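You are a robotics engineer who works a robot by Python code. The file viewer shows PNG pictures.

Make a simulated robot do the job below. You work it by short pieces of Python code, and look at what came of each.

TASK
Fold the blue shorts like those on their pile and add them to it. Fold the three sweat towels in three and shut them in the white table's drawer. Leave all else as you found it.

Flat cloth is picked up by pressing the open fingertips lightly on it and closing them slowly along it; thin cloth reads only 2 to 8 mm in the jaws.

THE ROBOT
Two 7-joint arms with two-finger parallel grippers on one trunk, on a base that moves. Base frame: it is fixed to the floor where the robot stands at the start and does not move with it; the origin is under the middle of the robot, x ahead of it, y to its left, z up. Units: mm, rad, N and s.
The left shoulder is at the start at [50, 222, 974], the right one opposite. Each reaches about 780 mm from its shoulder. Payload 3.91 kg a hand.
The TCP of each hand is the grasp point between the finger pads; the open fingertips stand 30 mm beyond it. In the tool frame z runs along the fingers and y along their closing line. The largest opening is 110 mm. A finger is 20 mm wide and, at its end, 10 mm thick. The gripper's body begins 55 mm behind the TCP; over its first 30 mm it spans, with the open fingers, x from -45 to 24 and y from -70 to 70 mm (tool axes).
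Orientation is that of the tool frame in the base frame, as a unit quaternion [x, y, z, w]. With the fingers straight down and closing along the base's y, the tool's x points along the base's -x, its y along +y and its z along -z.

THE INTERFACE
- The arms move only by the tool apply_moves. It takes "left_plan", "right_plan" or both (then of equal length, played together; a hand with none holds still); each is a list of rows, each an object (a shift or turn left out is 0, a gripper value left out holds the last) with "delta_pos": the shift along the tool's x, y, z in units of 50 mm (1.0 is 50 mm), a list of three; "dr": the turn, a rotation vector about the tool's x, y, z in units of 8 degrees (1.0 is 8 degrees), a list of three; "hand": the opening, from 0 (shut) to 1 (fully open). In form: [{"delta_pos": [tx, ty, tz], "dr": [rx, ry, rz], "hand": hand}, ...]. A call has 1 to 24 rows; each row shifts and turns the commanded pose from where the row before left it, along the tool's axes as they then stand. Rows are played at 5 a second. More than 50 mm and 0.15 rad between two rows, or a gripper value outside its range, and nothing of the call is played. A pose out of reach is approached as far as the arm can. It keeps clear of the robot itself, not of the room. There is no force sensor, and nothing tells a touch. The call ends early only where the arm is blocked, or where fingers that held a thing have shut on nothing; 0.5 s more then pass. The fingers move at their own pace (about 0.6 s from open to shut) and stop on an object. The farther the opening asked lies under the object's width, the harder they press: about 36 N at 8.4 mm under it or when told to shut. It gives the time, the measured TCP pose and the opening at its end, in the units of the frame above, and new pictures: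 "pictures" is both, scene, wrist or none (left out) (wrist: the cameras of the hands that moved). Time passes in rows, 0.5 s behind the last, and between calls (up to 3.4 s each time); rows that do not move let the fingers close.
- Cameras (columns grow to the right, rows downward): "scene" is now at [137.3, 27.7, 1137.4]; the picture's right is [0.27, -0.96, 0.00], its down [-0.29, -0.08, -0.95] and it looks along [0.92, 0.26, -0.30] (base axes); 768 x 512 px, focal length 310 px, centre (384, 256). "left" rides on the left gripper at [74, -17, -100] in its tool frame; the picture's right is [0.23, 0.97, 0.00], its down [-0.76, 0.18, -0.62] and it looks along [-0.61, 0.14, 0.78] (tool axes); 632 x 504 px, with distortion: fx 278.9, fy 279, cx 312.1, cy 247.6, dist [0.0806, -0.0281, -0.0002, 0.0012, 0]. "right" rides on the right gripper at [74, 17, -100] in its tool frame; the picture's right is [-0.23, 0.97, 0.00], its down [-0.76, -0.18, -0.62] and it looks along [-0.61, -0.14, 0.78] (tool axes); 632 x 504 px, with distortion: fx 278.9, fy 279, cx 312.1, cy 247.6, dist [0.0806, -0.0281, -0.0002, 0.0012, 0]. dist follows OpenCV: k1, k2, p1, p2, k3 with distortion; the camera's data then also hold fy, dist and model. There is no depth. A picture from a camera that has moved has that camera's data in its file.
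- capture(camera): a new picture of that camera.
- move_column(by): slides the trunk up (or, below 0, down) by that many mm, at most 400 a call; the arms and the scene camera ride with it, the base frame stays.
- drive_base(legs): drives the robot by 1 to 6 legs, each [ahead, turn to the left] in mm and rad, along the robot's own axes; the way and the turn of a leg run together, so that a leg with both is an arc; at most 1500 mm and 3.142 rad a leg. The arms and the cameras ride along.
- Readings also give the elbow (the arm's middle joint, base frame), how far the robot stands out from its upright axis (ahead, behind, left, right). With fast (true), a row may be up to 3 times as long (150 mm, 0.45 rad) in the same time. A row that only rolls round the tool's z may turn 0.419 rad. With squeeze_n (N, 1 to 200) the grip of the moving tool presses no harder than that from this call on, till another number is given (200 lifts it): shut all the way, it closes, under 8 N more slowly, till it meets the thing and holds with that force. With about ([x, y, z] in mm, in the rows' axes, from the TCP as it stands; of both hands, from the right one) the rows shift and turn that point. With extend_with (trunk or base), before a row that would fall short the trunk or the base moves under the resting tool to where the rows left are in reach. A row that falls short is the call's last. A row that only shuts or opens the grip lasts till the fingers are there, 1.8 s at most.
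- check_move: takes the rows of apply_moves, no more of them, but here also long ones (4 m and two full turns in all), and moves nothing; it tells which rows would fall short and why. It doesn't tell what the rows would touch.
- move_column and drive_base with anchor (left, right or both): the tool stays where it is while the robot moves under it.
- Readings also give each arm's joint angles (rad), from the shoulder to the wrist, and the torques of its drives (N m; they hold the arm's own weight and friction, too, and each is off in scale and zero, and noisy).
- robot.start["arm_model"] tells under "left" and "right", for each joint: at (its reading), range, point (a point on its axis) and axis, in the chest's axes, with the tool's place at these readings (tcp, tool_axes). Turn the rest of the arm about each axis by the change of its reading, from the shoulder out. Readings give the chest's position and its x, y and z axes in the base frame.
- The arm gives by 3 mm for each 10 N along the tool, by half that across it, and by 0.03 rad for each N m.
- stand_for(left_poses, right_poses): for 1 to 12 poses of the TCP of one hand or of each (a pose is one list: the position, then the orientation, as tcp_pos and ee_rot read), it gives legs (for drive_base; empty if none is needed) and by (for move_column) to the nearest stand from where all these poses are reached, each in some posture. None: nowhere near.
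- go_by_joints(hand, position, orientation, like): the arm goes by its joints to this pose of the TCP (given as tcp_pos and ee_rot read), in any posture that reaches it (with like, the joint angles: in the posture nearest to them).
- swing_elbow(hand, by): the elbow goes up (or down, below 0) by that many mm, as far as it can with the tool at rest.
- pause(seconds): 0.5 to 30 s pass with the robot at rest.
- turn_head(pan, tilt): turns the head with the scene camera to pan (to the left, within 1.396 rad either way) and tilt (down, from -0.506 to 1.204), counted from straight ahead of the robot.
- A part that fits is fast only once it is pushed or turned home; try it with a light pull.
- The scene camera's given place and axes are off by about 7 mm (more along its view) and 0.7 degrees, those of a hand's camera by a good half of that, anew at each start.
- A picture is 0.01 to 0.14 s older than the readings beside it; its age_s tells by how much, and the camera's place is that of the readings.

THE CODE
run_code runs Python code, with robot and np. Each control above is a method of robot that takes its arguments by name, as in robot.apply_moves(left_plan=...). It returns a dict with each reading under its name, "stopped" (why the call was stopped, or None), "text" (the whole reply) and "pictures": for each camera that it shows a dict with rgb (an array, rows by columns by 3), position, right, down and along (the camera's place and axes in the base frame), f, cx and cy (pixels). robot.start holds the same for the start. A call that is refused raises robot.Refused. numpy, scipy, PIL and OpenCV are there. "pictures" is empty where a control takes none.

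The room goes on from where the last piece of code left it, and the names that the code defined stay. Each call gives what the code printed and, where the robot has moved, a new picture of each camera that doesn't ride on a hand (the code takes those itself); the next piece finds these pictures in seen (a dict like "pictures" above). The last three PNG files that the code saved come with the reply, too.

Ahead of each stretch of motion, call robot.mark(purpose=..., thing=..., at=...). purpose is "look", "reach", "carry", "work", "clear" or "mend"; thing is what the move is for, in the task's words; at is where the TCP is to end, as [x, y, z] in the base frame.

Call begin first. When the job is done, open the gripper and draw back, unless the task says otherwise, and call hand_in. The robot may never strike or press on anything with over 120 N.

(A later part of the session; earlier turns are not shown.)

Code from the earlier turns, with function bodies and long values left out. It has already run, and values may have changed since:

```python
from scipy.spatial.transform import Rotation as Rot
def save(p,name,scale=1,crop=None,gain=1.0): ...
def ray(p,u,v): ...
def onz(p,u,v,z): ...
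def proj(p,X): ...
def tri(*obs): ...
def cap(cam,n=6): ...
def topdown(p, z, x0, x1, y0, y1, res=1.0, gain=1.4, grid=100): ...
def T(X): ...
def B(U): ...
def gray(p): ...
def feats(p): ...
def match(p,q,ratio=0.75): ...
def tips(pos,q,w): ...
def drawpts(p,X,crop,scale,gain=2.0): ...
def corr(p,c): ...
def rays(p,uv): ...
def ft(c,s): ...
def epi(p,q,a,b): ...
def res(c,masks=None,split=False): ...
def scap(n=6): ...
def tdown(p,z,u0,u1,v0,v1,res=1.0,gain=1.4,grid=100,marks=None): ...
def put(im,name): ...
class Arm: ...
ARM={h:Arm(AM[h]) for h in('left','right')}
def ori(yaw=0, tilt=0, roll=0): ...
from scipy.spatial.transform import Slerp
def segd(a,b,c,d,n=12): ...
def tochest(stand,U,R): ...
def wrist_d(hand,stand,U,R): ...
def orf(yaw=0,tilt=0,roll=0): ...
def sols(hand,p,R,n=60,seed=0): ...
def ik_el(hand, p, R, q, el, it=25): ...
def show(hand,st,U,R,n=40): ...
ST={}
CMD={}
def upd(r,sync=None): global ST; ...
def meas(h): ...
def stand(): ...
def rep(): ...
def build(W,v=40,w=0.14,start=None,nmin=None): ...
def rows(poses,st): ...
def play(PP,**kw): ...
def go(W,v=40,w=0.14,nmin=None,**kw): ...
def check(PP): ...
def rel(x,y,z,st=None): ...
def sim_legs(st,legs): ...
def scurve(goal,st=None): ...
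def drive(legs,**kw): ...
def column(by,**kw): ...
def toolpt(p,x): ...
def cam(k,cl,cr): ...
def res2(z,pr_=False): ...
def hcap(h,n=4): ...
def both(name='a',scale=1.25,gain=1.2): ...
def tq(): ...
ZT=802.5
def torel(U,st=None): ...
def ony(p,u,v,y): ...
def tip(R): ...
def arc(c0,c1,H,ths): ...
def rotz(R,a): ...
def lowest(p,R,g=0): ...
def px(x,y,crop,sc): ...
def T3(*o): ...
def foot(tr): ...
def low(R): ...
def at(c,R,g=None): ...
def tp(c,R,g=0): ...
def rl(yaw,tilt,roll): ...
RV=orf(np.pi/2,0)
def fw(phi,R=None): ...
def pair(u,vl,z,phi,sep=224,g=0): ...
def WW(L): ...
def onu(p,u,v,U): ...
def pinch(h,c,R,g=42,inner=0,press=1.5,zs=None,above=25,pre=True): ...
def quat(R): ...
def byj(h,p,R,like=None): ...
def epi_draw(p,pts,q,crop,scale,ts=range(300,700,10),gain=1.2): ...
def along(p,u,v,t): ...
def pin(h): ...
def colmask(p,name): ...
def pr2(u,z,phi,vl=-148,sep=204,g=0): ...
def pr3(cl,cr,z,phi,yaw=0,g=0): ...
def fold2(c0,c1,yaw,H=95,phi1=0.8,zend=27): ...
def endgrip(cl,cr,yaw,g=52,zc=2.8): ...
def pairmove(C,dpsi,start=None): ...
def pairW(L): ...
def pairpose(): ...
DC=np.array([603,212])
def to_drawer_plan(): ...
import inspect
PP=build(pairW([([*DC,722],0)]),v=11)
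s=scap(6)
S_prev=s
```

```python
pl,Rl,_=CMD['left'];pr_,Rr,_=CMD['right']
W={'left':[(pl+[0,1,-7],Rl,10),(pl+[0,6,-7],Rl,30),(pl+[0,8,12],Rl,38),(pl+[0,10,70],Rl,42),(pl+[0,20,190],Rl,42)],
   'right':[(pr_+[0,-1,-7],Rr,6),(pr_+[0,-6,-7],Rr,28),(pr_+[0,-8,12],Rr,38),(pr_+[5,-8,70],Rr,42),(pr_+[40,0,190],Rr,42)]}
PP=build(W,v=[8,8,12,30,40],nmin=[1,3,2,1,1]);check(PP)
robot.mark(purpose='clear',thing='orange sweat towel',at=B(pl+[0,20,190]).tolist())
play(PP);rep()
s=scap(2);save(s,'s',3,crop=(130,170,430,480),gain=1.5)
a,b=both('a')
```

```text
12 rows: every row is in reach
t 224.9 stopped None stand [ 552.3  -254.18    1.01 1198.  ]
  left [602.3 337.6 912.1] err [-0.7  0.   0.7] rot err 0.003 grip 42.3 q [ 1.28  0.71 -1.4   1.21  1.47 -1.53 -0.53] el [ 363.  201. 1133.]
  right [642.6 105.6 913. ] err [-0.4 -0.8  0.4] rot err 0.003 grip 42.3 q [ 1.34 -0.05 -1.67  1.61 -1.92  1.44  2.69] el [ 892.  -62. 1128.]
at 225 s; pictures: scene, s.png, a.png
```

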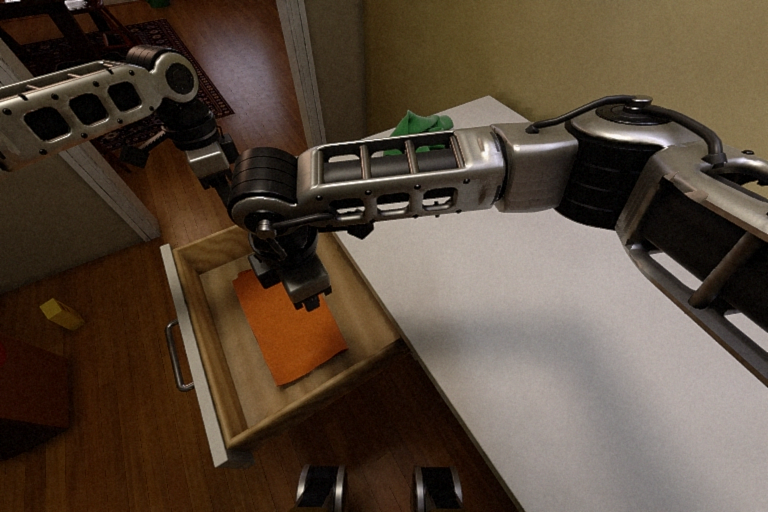

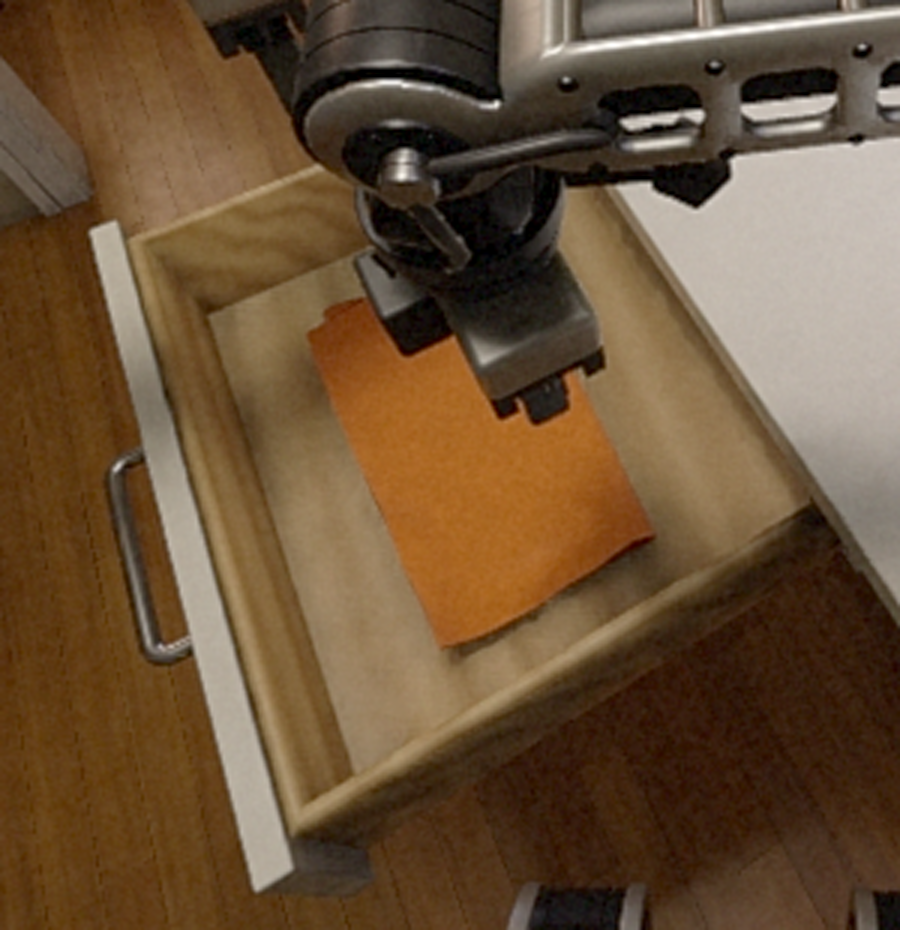

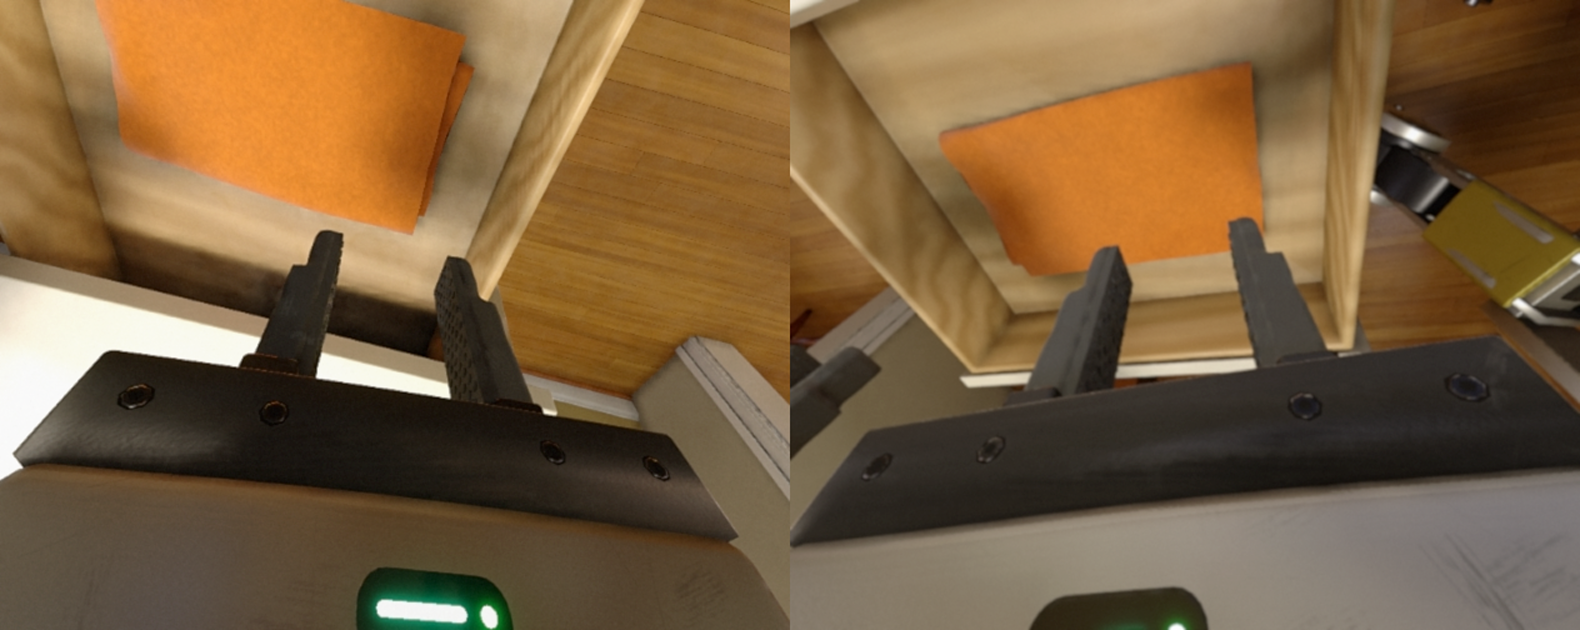

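```python
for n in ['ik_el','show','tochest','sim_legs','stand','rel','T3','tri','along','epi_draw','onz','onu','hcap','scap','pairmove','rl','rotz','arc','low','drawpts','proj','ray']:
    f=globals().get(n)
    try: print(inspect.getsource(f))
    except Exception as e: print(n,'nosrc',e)
A=ARM['left'];print(type(A),[k for k in dir(A) if not k.startswith('_')])
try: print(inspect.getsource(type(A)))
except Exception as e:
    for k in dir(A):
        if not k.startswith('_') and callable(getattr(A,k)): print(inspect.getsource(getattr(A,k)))
print(robot.start['arm_model']['left'])
put(tdown(a,678,440,780,0,420,0.5,1.1,50),'t')
```

```text
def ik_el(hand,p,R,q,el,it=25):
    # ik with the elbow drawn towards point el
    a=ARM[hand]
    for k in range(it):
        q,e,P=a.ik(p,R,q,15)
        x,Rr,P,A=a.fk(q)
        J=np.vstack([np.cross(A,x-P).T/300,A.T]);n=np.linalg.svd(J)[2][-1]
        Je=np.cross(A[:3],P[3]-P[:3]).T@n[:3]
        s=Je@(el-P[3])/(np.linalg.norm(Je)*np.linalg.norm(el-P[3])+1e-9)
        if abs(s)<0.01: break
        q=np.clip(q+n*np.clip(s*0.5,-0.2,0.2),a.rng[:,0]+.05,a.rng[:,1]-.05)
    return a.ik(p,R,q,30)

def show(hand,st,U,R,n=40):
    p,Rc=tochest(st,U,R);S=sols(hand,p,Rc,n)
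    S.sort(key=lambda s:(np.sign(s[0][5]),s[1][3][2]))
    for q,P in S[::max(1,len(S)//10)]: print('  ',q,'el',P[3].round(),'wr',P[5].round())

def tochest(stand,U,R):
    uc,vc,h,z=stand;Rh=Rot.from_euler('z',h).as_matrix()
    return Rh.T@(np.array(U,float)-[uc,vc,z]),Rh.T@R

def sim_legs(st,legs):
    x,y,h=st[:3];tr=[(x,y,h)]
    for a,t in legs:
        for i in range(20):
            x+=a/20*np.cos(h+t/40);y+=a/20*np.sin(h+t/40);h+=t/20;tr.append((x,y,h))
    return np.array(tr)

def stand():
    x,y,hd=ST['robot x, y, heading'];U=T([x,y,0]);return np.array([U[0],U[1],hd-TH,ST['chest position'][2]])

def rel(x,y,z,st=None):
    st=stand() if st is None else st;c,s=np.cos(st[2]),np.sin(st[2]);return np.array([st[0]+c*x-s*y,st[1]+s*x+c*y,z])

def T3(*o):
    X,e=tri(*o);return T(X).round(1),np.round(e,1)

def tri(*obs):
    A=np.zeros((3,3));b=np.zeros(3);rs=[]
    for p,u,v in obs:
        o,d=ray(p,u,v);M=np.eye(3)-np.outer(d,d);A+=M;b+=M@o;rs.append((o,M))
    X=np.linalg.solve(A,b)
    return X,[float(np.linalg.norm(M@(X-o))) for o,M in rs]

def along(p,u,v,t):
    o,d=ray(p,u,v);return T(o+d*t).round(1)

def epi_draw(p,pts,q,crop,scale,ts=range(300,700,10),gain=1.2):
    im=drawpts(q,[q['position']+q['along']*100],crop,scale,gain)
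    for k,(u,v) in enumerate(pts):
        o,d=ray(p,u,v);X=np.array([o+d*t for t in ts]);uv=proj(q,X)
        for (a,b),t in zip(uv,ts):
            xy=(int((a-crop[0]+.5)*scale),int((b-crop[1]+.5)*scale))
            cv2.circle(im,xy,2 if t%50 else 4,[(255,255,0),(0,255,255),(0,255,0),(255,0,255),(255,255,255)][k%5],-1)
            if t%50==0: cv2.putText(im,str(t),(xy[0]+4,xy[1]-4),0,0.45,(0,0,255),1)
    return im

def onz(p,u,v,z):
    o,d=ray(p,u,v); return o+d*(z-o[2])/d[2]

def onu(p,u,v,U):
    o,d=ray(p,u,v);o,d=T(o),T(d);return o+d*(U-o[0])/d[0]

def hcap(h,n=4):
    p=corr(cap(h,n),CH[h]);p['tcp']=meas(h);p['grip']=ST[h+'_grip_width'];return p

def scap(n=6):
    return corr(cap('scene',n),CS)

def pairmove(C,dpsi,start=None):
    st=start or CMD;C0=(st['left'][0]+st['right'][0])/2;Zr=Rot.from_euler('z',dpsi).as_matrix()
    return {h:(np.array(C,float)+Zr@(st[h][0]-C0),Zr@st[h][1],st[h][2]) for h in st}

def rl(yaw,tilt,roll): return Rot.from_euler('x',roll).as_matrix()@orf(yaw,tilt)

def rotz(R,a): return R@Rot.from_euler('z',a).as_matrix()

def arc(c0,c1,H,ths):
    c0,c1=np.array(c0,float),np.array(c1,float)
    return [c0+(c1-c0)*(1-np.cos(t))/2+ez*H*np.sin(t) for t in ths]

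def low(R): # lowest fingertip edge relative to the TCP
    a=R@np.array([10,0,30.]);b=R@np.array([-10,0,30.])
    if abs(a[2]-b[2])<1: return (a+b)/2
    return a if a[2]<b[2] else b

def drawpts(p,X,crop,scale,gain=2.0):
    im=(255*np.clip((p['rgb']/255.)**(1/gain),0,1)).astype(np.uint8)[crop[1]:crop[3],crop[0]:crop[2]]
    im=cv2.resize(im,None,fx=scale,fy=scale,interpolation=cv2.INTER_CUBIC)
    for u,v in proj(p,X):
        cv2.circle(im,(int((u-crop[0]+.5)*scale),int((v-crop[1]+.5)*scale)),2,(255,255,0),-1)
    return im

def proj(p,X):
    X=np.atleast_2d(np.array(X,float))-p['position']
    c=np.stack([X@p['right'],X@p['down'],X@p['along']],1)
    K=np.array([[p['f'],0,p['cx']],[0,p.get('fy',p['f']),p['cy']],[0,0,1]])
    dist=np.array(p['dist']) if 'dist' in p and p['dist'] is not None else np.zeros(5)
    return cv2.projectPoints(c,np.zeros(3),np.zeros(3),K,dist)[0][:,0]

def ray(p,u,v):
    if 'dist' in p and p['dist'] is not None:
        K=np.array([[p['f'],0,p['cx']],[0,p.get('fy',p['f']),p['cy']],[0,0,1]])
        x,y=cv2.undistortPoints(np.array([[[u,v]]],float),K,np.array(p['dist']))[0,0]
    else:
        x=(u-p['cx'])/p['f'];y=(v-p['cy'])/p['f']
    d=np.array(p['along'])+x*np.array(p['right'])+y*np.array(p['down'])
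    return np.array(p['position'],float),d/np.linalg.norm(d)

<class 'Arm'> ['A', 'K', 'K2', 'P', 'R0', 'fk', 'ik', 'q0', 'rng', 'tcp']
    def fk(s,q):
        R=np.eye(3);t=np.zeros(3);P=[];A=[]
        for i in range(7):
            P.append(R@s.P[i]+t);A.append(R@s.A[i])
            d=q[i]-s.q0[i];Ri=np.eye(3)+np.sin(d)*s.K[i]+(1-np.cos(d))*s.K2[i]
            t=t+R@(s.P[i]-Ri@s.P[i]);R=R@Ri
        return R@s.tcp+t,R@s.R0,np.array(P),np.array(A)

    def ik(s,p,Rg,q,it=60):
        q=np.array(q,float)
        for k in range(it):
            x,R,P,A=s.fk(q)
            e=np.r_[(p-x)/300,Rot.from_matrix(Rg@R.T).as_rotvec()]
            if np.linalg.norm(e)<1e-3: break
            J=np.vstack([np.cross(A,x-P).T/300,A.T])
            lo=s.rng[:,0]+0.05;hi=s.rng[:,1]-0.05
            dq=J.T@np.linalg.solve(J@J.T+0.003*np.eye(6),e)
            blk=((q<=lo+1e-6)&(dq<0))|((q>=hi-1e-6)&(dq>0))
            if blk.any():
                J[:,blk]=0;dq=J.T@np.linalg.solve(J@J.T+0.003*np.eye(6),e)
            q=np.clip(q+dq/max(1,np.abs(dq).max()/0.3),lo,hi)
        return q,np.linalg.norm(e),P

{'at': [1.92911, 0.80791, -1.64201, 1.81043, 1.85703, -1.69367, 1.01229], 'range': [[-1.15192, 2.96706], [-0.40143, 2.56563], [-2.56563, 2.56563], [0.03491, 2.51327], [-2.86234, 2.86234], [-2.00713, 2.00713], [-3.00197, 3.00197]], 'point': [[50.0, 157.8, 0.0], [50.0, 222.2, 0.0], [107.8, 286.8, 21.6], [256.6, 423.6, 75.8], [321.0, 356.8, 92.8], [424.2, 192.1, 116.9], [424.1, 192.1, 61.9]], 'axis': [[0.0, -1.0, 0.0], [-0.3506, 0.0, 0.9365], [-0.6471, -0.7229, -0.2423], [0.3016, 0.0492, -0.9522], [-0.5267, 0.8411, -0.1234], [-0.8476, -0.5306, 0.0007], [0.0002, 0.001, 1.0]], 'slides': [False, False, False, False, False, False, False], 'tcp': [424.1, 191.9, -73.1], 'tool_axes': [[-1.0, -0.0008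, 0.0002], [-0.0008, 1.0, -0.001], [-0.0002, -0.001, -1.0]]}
at 225 s; pictures: t.png
```

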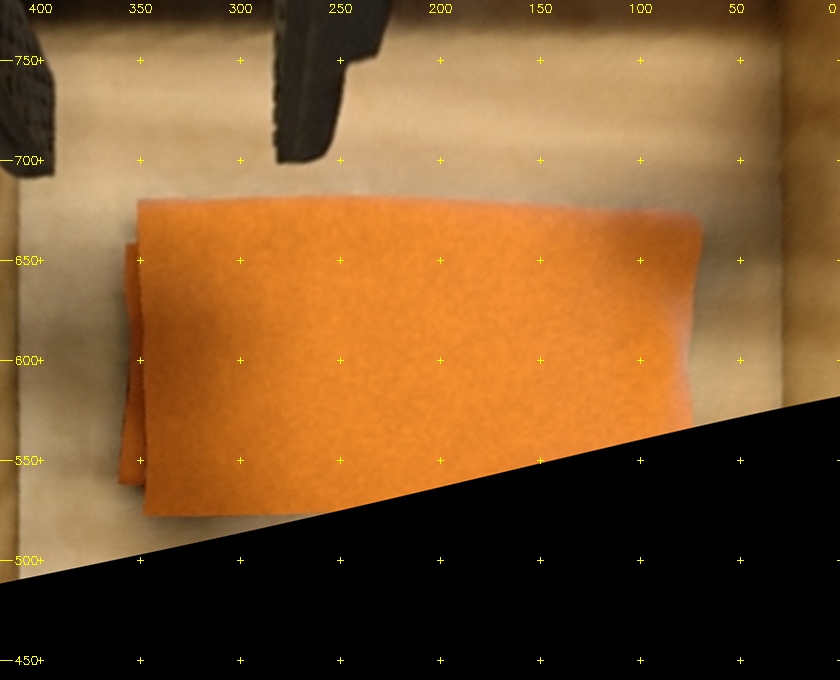

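```python
print(robot.start['arm_model']['right'])
def simq(h,st,poses,q0,n=6,verbose=True):
    a=ARM[h];q=np.array(q0,float);x,R,P,_=a.fk(q);out=[]
    for U,Ru in poses:
        p,Rc=tochest(st,U,Ru);sl=Slerp([0,1],Rot.from_matrix([R,Rc]));mx=0
        for t in np.linspace(0,1,n+1)[1:]:
            q,e,P=a.ik(x+(p-x)*t,sl(t).as_matrix(),q,40);mx=max(mx,e)
        x,R=p,Rc;out.append(q.copy())
        if verbose: print(' ',h,np.round(U),'q',q.round(2),'err %.3f'%mx,'el',P[3].round(),'wd %.0f'%np.linalg.norm(P[5]-P[1]))
    return out
st0=np.array([552,-254,0,1198.])
ql=ST['left_joint angles'];qr=ST['right_joint angles']
for yaw in (0.9,1.3,1.6):
    print(yaw)
    Rg=orf(yaw,0.72)
    simq('left',st0,[((985,310,900),Rg),((995,375,830),Rg),((1000,250,1100),orf(yaw*0.6,1.0)),((1130,-215,1320),orf(-0.25,1.4)),(tp((1140,-157,1310),orf(0,0.8))[0],orf(0,0.8)),(tp((805,-157,ZT+112),orf(0,-0.3))[0],orf(0,-0.3))],ql)
```

```text
{'at': [1.79978, 0.63617, -1.55544, 1.66051, -1.37323, 1.70431, -2.10382], 'range': [[-1.15192, 2.96706], [-0.40143, 2.56563], [-2.56563, 2.56563], [0.03491, 2.51327], [-2.86234, 2.86234], [-2.00713, 2.00713], [-3.00197, 3.00197]], 'point': [[50.0, -157.8, 0.0], [50.0, -222.2, 0.0], [119.9, -275.3, 16.3], [294.6, -382.9, 57.4], [357.6, -314.6, 73.5], [456.0, -147.3, 99.5], [456.0, -147.3, 44.5]], 'axis': [[0.0, -1.0, 0.0], [0.2271, 0.0, -0.9739], [0.7834, -0.5941, 0.1827], [-0.2359, -0.0123, 0.9717], [0.5025, 0.8543, 0.1329], [-0.8619, 0.5071, -0.0008], [0.0006, -0.0006, -1.0]], 'slides': [False, False, False, False, False, False, False], 'tcp': [456.1, -147.4, -90.5], 'tool_axes': [[-1.0, -0.0011, -0.0006], [-0.0011, 1.0, -0.0006], [0.0006, -0.0006, -1.0]]}
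0.9
  left [985 310 900] q [ 1.24  1.44 -1.72  1.68  0.63 -0.96 -1.52] err 0.000 el [104. 515. -22.] wd 420
  left [995 375 830] q [ 1.12  1.29 -1.79  1.27  0.66 -0.64 -1.53] err 0.000 el [139. 503. -48.] wd 495
  left [1000  250 1100] q [ 1.49  1.67 -1.48  2.09  0.68 -1.07 -1.94] err 0.001 el [ 40. 520.   3.] wd 329
  left [1130 -215 1320] q [ 1.78  0.49 -1.31  1.76  0.6  -1.17 -1.99] err 0.001 el [314. 346.  62.] wd 403
  left [1120. -157. 1330.] q [ 1.98  0.37 -1.26  1.36  1.18 -1.64 -2.23] err 0.000 el [308. 313. 118.] wd 481
  left [ 813. -157.  941.] q [ 1.2   0.64 -1.47  2.19  1.56 -1.65 -1.6 ] err 0.001 el [285. 383. -90.] wd 305
1.3
  left [985 310 900] q [ 1.28  1.29 -1.73  1.57  0.72 -1.27 -1.25] err 0.000 el [146. 503. -32.] wd 442
  left [995 375 830] q [ 1.15  1.16 -1.78  1.16  0.76 -0.95 -1.31] err 0.000 el [173. 487. -60.] wd 512
  left [1000  250 1100] q [ 1.58  1.55 -1.56  2.08  0.6  -1.36 -1.73] err 0.001 el [ 76. 519.   0.] wd 331
  left [1130 -215 1320] q [ 1.84  0.5  -1.38  1.76  0.62 -1.15 -1.94] err 0.001 el [310. 349.  75.] wd 403
  left [1120. -157. 1330.] q [ 2.02  0.39 -1.33  1.36  1.23 -1.6  -2.21] err 0.000 el [303. 316. 128.] wd 481
  left [ 813. -157.  941.] q [ 1.28  0.64 -1.56  2.19  1.59 -1.58 -1.6 ] err 0.001 el [290. 384. -71.] wd 305
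1.6
  left [985 310 900] q [ 1.3   1.17 -1.73  1.42  0.84 -1.44 -1.08] err 0.000 el [178. 489. -38.] wd 470
  left [995 375 830] q [ 1.15  1.03 -1.76  0.98  0.89 -1.13 -1.2 ] err 0.000 el [205. 467. -72.] wd 536
  left [1000  250 1100] q [ 1.65  1.45 -1.63  2.04  0.58 -1.55 -1.59] err 0.000 el [105. 515.   3.] wd 342
  left [1130 -215 1320] q [ 1.88  0.51 -1.43  1.76  0.63 -1.12 -1.91] err 0.001 el [306. 350.  84.] wd 403
  left [1120. -157. 1330.] q [ 2.06  0.39 -1.38  1.36  1.27 -1.57 -2.2 ] err 0.000 el [298. 318. 135.] wd 481
  left [ 813. -157.  941.] q [ 1.34  0.64 -1.62  2.19  1.62 -1.53 -1.6 ] err 0.001 el [294. 384. -57.] wd 305
at 225 s; pictures: none, as the robot has not moved
```

```python
robot.mark(purpose='reach',thing='green sweat towel',at=B([1080,17,912]).tolist())
drive([[0,-float(stand()[2])]])
r=robot.turn_head(pan=0.3,tilt=0.5);upd(r)
s=scap(6);save(s,'s',1.6,gain=1.2);S2=s
a,b=both('a')
```

```text
t 227.9 stopped None stand [ 554.99 -246.55    0.01 1198.  ]
  left [1073.5   26.8  911.5] err [0. 0. 0.] rot err 0.000 grip 42.3 q [ 1.28  0.7  -1.4   1.21  1.47 -1.53 -0.53] el [ 829.  154. 1132.]
  right [ 899.5 -132.3  912.3] err [0. 0. 0.] rot err 0.000 grip 42.3 q [ 1.34 -0.05 -1.67  1.61 -1.92  1.44  2.69] el [ 893. -433. 1127.]
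at 229 s; pictures: scene, s.png, a.png
```

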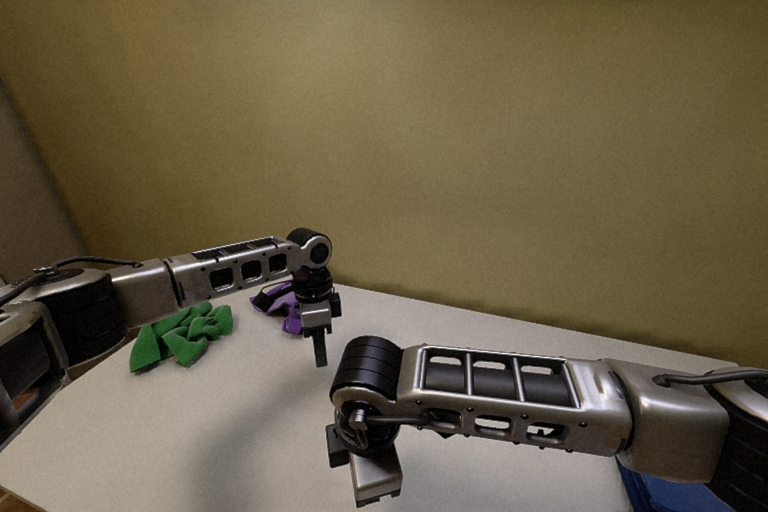

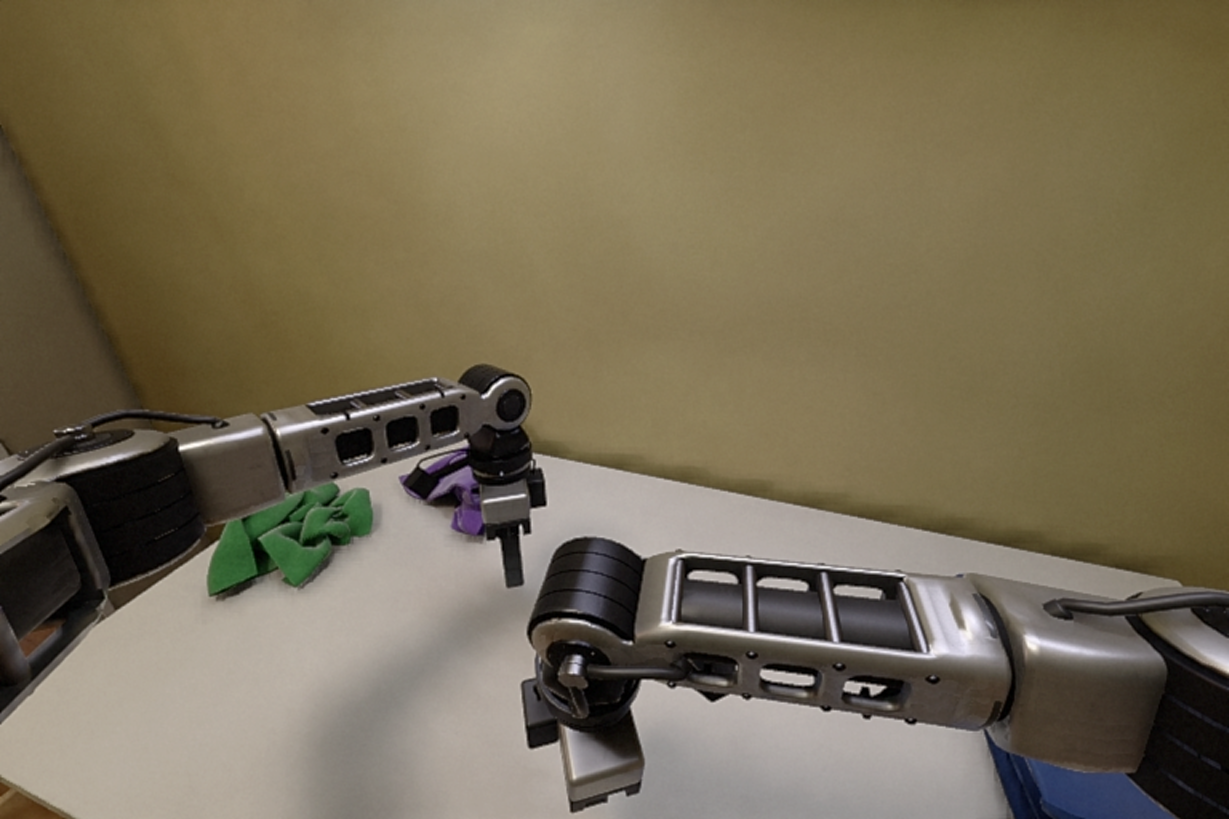

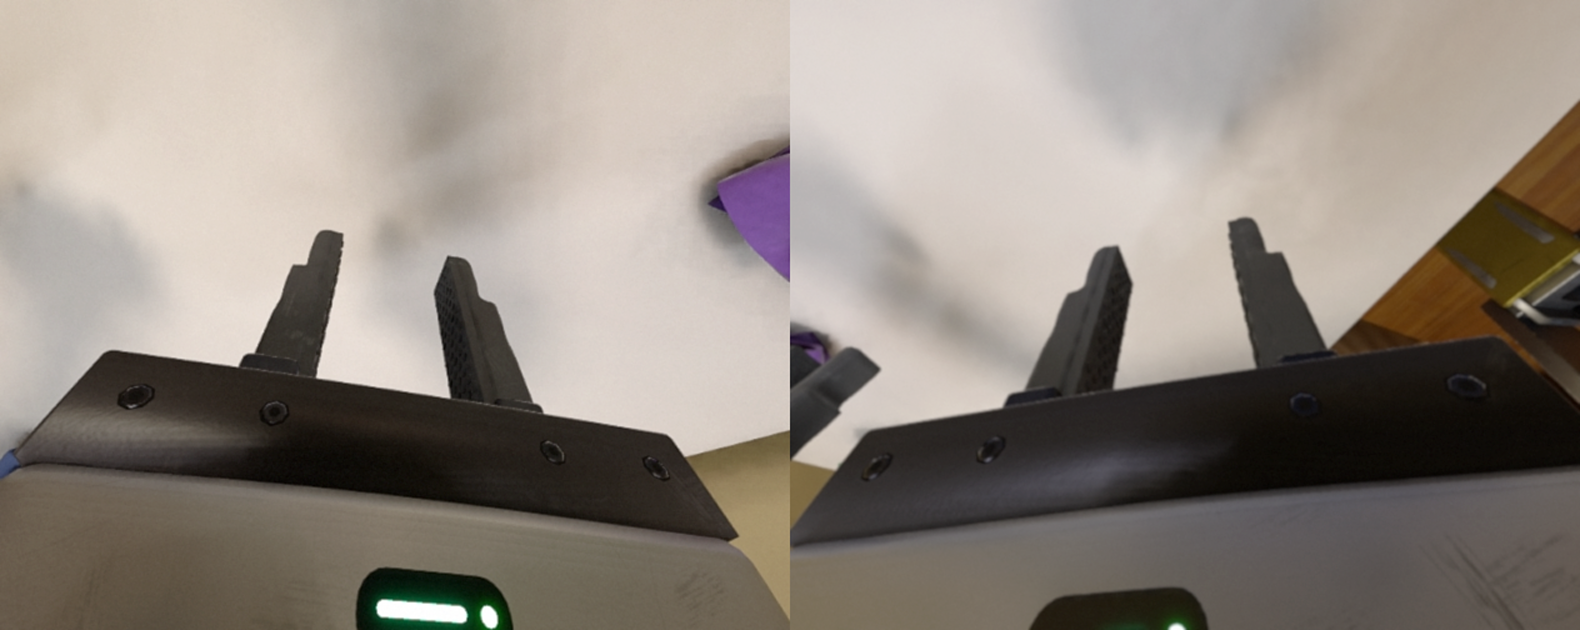

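```python
st0=stand();ql=ST['left_joint angles'];qr=ST['right_joint angles']
save(S2,'s',8,crop=(120,290,245,385),gain=1.3)
RV2=RV
o=simq('right',st0,[((950,-300,1020),orf(0.1,0.6)),((1030,-420,1205),orf(0.95,1.45)),((1120,-300,1130),orf(0.95,1.45)),(tp((1140,-351,1310),fw(0.8))[0],fw(0.8)),(tp((805,-351,ZT+112),fw(-0.3))[0],fw(-0.3)),(tp((947,-351,ZT+23),fw(-0.72))[0],fw(-0.72))],qr)
show('right',st0,(1030,-420,1205),orf(0.95,1.45))
```

```text
right [ 950 -300 1020] q [ 1.77  0.49 -1.84  2.26 -2.15  1.41  1.78] err 0.000 el [ 317. -344.   50.] wd 285
  right [1030 -420 1205] q [ 1.64  1.34 -1.55  2.08 -0.7   0.28 -0.81] err 0.001 el [ 137. -507.    7.] wd 332
  right [1120 -300 1130] q [ 1.52  0.82 -1.65  1.75 -0.81  0.02 -0.82] err 0.000 el [ 266. -427.  -13.] wd 407
  right [1120. -351. 1330.] q [ 2.74  0.16 -2.52  1.39 -0.9   0.87 -0.77] err 0.001 el [ 182. -258.  265.] wd 475
  right [ 813. -351.  941.] q [ 2.18  0.24 -2.52  2.22 -0.93  0.69 -0.35] err 0.001 el [ 299. -282.  154.] wd 298
  right [ 965. -351.  847.] q [ 1.5   0.1  -2.39  0.94 -0.62  1.49 -1.05] err 0.000 el [ 346. -239.  -34.] wd 540
   [ 0.74 -0.11  0.47  2.08  1.04 -1.87  2.6 ] el [ 263. -199. -208.] wr [ 363. -329.   30.]
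   [ 0.68  1.09 -0.38  2.08  1.78 -0.64  2.8 ] el [ 156. -482. -101.] wr [ 363. -329.   30.]
   [ 1.72  1.34 -1.63  2.08  2.5  -0.27  2.28] el [ 137. -507.   12.] wr [ 363. -329.   30.]
   [-0.73  1.9   0.71  2.08 -2.81 -0.24  1.4 ] el [ 133. -500.   71.] wr [ 363. -330.   30.]
   [-0.4   2.22  0.2   2.08 -1.93 -0.5   0.68] el [ 139. -458.  160.] wr [ 363. -329.   30.]
   [-0.36  2.52 -0.02  2.08 -1.66 -0.8   0.57] el [ 155. -397.  218.] wr [ 363. -329.   30.]
   [ 0.74 -0.11  0.47  2.08 -2.1   1.87 -0.54] el [ 263. -199. -208.] wr [ 363. -329.   30.]
   [ 1.11  1.3  -0.94  2.07 -1.04  0.4  -0.54] el [ 142. -504.  -32.] wr [ 363. -329.   30.]
   [ 1.62  1.34 -1.52  2.07 -0.72  0.29 -0.8 ] el [ 137. -507.    5.] wr [ 363. -329.   30.]
   [ 2.28  1.28 -2.27  2.08  0.05  0.23 -1.48] el [ 134. -503.   55.] wr [ 363. -329.   30.]
   [ 2.48  1.21 -2.52  2.08  0.48  0.25 -1.88] el [ 134. -497.   81.] wr [ 363. -329.   30.]
   [ 2.43 -0.35  2.46  2.08  2.08  1.85 -2.36] el [ 246. -132.  206.] wr [ 363. -329.   30.]
at 229 s; pictures: s.png
```

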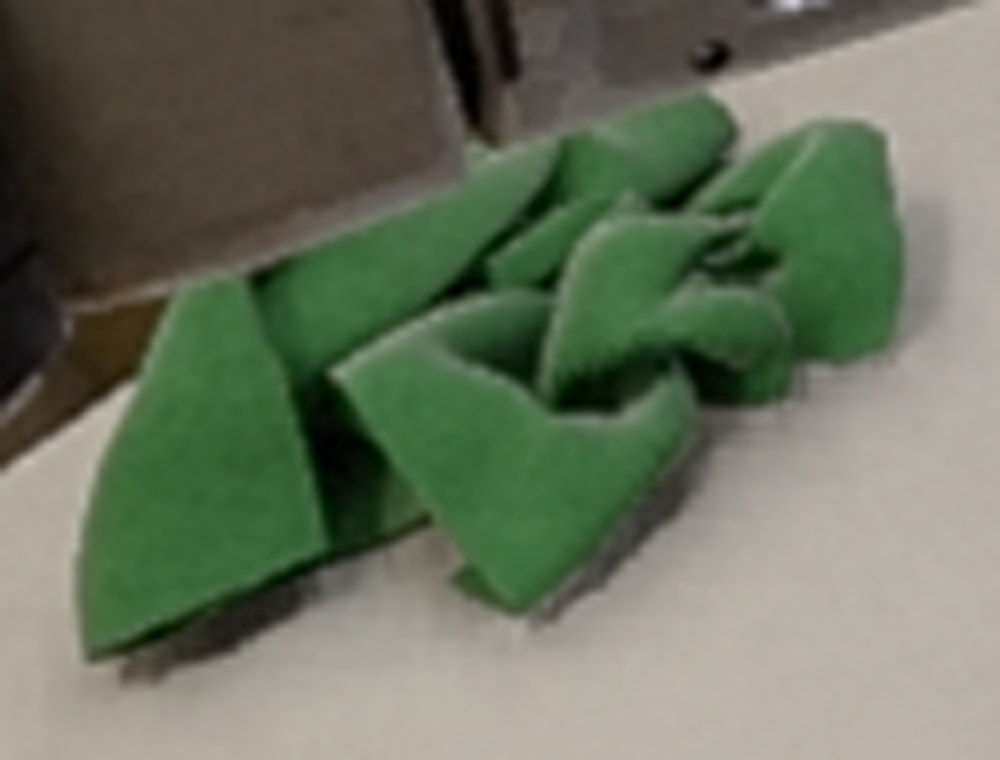

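```python
Rg=orf(1.2,0.72)
PP=build({'left':[((985,315,905),Rg,42)]},v=35,w=0.13);check(PP)
robot.mark(purpose='reach',thing='green sweat towel',at=B([985,315,905]).tolist())
play(PP);rep()
L1=hcap('left');save(L1,'a',2,gain=1.3)
```

```text
10 rows: every row is in reach
t 231.7 stopped None stand [ 554.99 -246.55    0.01 1198.  ]
  left [984.3 315.  905.3] err [-0.7 -0.   0.3] rot err 0.008 grip 42.3 q [ 1.26  1.33 -1.69  1.62  0.69 -1.22 -1.33] el [ 683.  259. 1168.]
  right [ 899.7 -132.7  912.3] err [ 0.3 -0.5  0. ] rot err 0.003 grip 42.3 q [ 1.34 -0.05 -1.67  1.61 -1.92  1.44  2.69] el [ 893. -433. 1127.]
at 232 s; pictures: scene, a.png
```

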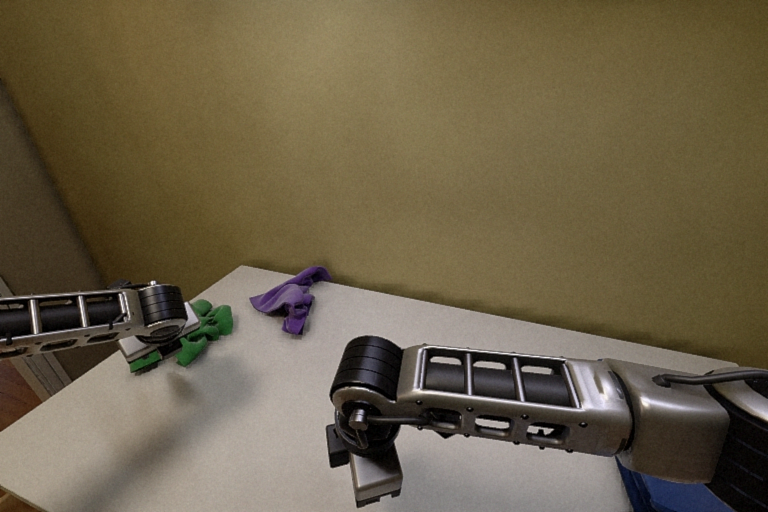

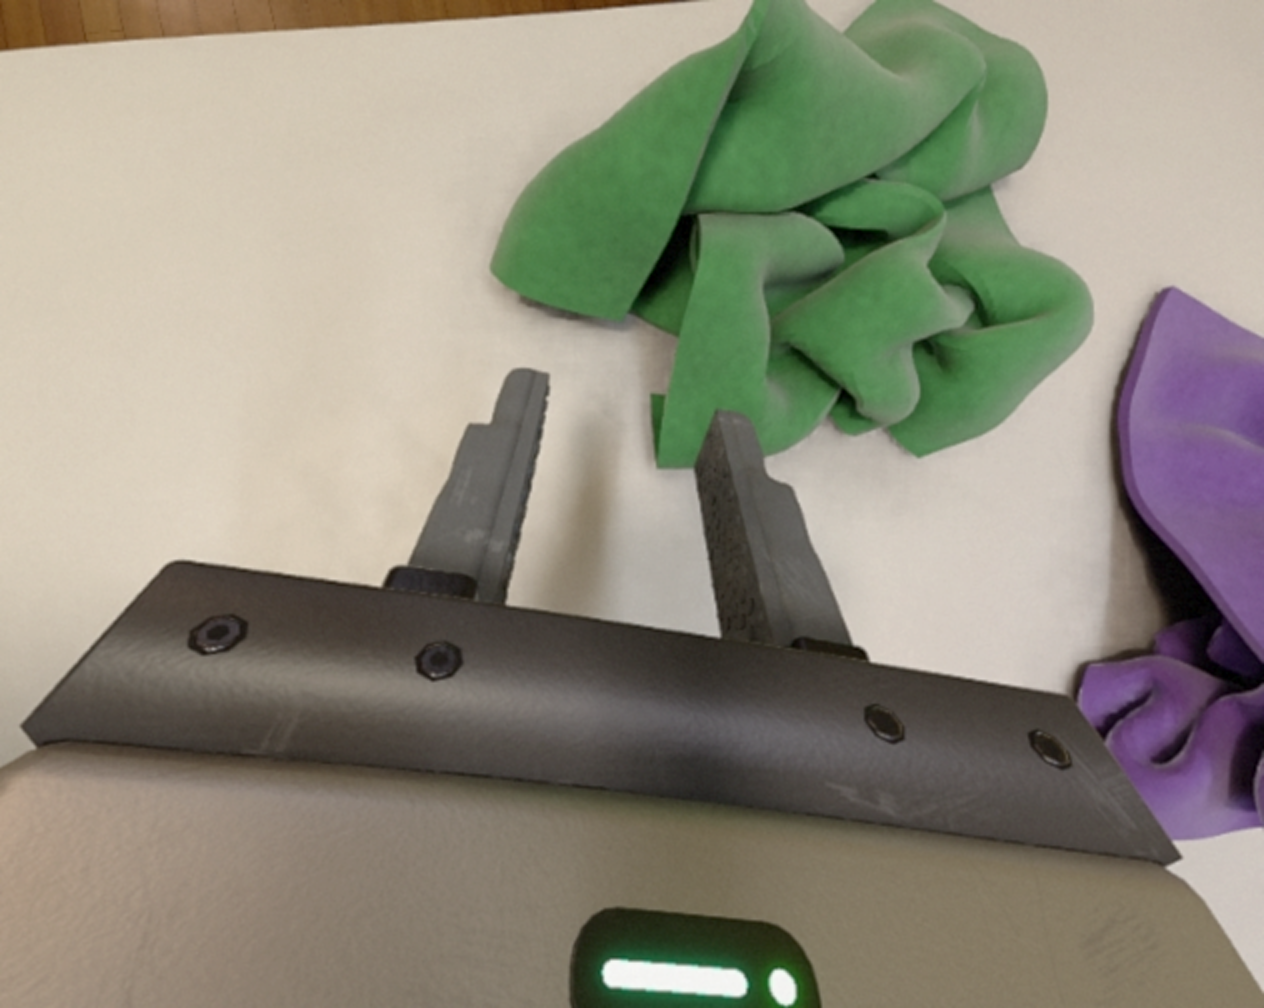

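```python
crop=(230,0,560,250);save(L1,'a',4,crop=crop,gain=1.4)
c2=(120,290,245,385);c1=(370,95,600,200)
for nm,(l,s2,s1) in {'cornerA':((624,319),(327,548),(212,362)),'bendA':((492,268),(88,657),(82,365)),'foldB':((659,467),(518,612),(303,452)),'cornerB':((652,395),(452,580),(266,413)),'cornerC':((920,456),(870,355),(545,386)),'peak':((757,10),None,(232,92)),'tipB':((700,215),(333,372),(252,245))}.items():
    obs=[(L1,*px(*l,(0,0),2)),(S_prev,*px(*s1,c1,6))]+([(S2,*px(*s2,c2,8))] if s2 else [])
    print(nm,T3(*obs),T3(*obs[::2]) if s2 else '')
print('purple corner',T3((L1,*px(1172,288,(0,0),2)),(S_prev,*px(700,230,c1,6))))
```

```text
cornerA (array([1011.8,  383.5,  812. ]), array([0.2, 1.7, 1.6])) (array([1011. ,  383. ,  814.5]), array([0.5, 0.5]))
bendA (array([965.9, 410.8, 810.3]), array([0.4, 1.2, 1.5])) (array([965.6, 410.2, 812.2]), array([0.7, 0.7]))
foldB (array([1015.5,  324.2,  805.1]), array([0.4, 1.9, 1.6])) (array([1014.7,  324.6,  806.7]), array([0.3, 0.3]))
cornerB (array([1019.6,  354. ,  802.1]), array([0.4, 1.1, 0.9])) (array([1019.1,  354. ,  803.4]), array([0.2, 0.2]))
cornerC (array([1126.4,  306.7,  805.1]), array([1.1, 2. , 2.3])) (array([1124.8,  307.1,  806.8]), array([1.3, 1.3]))
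peak (array([1038.2,  419.2,  901.7]), array([0.5, 0.5])) 
tipB (array([1039.1,  401.3,  845.8]), array([2.3, 2.1, 0.6])) (array([1038.4,  402.2,  845.8]), array([1.3, 1.3]))
purple corner (array([1263. ,  357.7,  803. ]), array([0.6, 0.6]))
at 232 s; pictures: a.png
```

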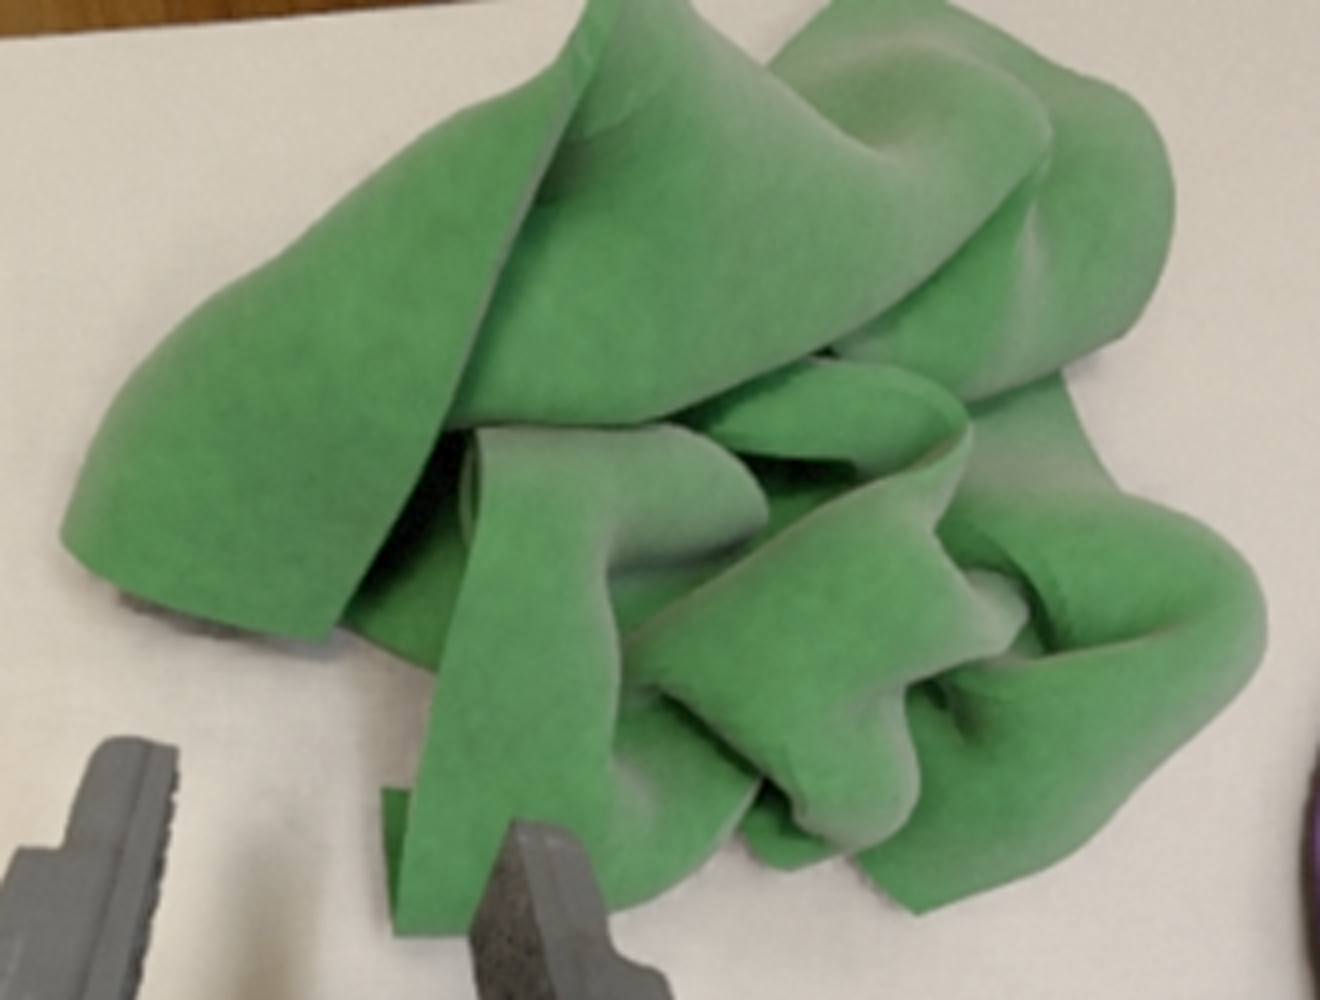

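```python
L1=hcap('left',12)
save(L1,'a',9,crop=(405,130,555,240),gain=1.5)
save(L1,'b',9,crop=(290,130,440,245),gain=1.5)
put(tdown(L1,ZT+3,930,1250,270,520,0.3,1.4,25),'t')
```

```text
at 232 s; pictures: a.png, b.png, t.png
```

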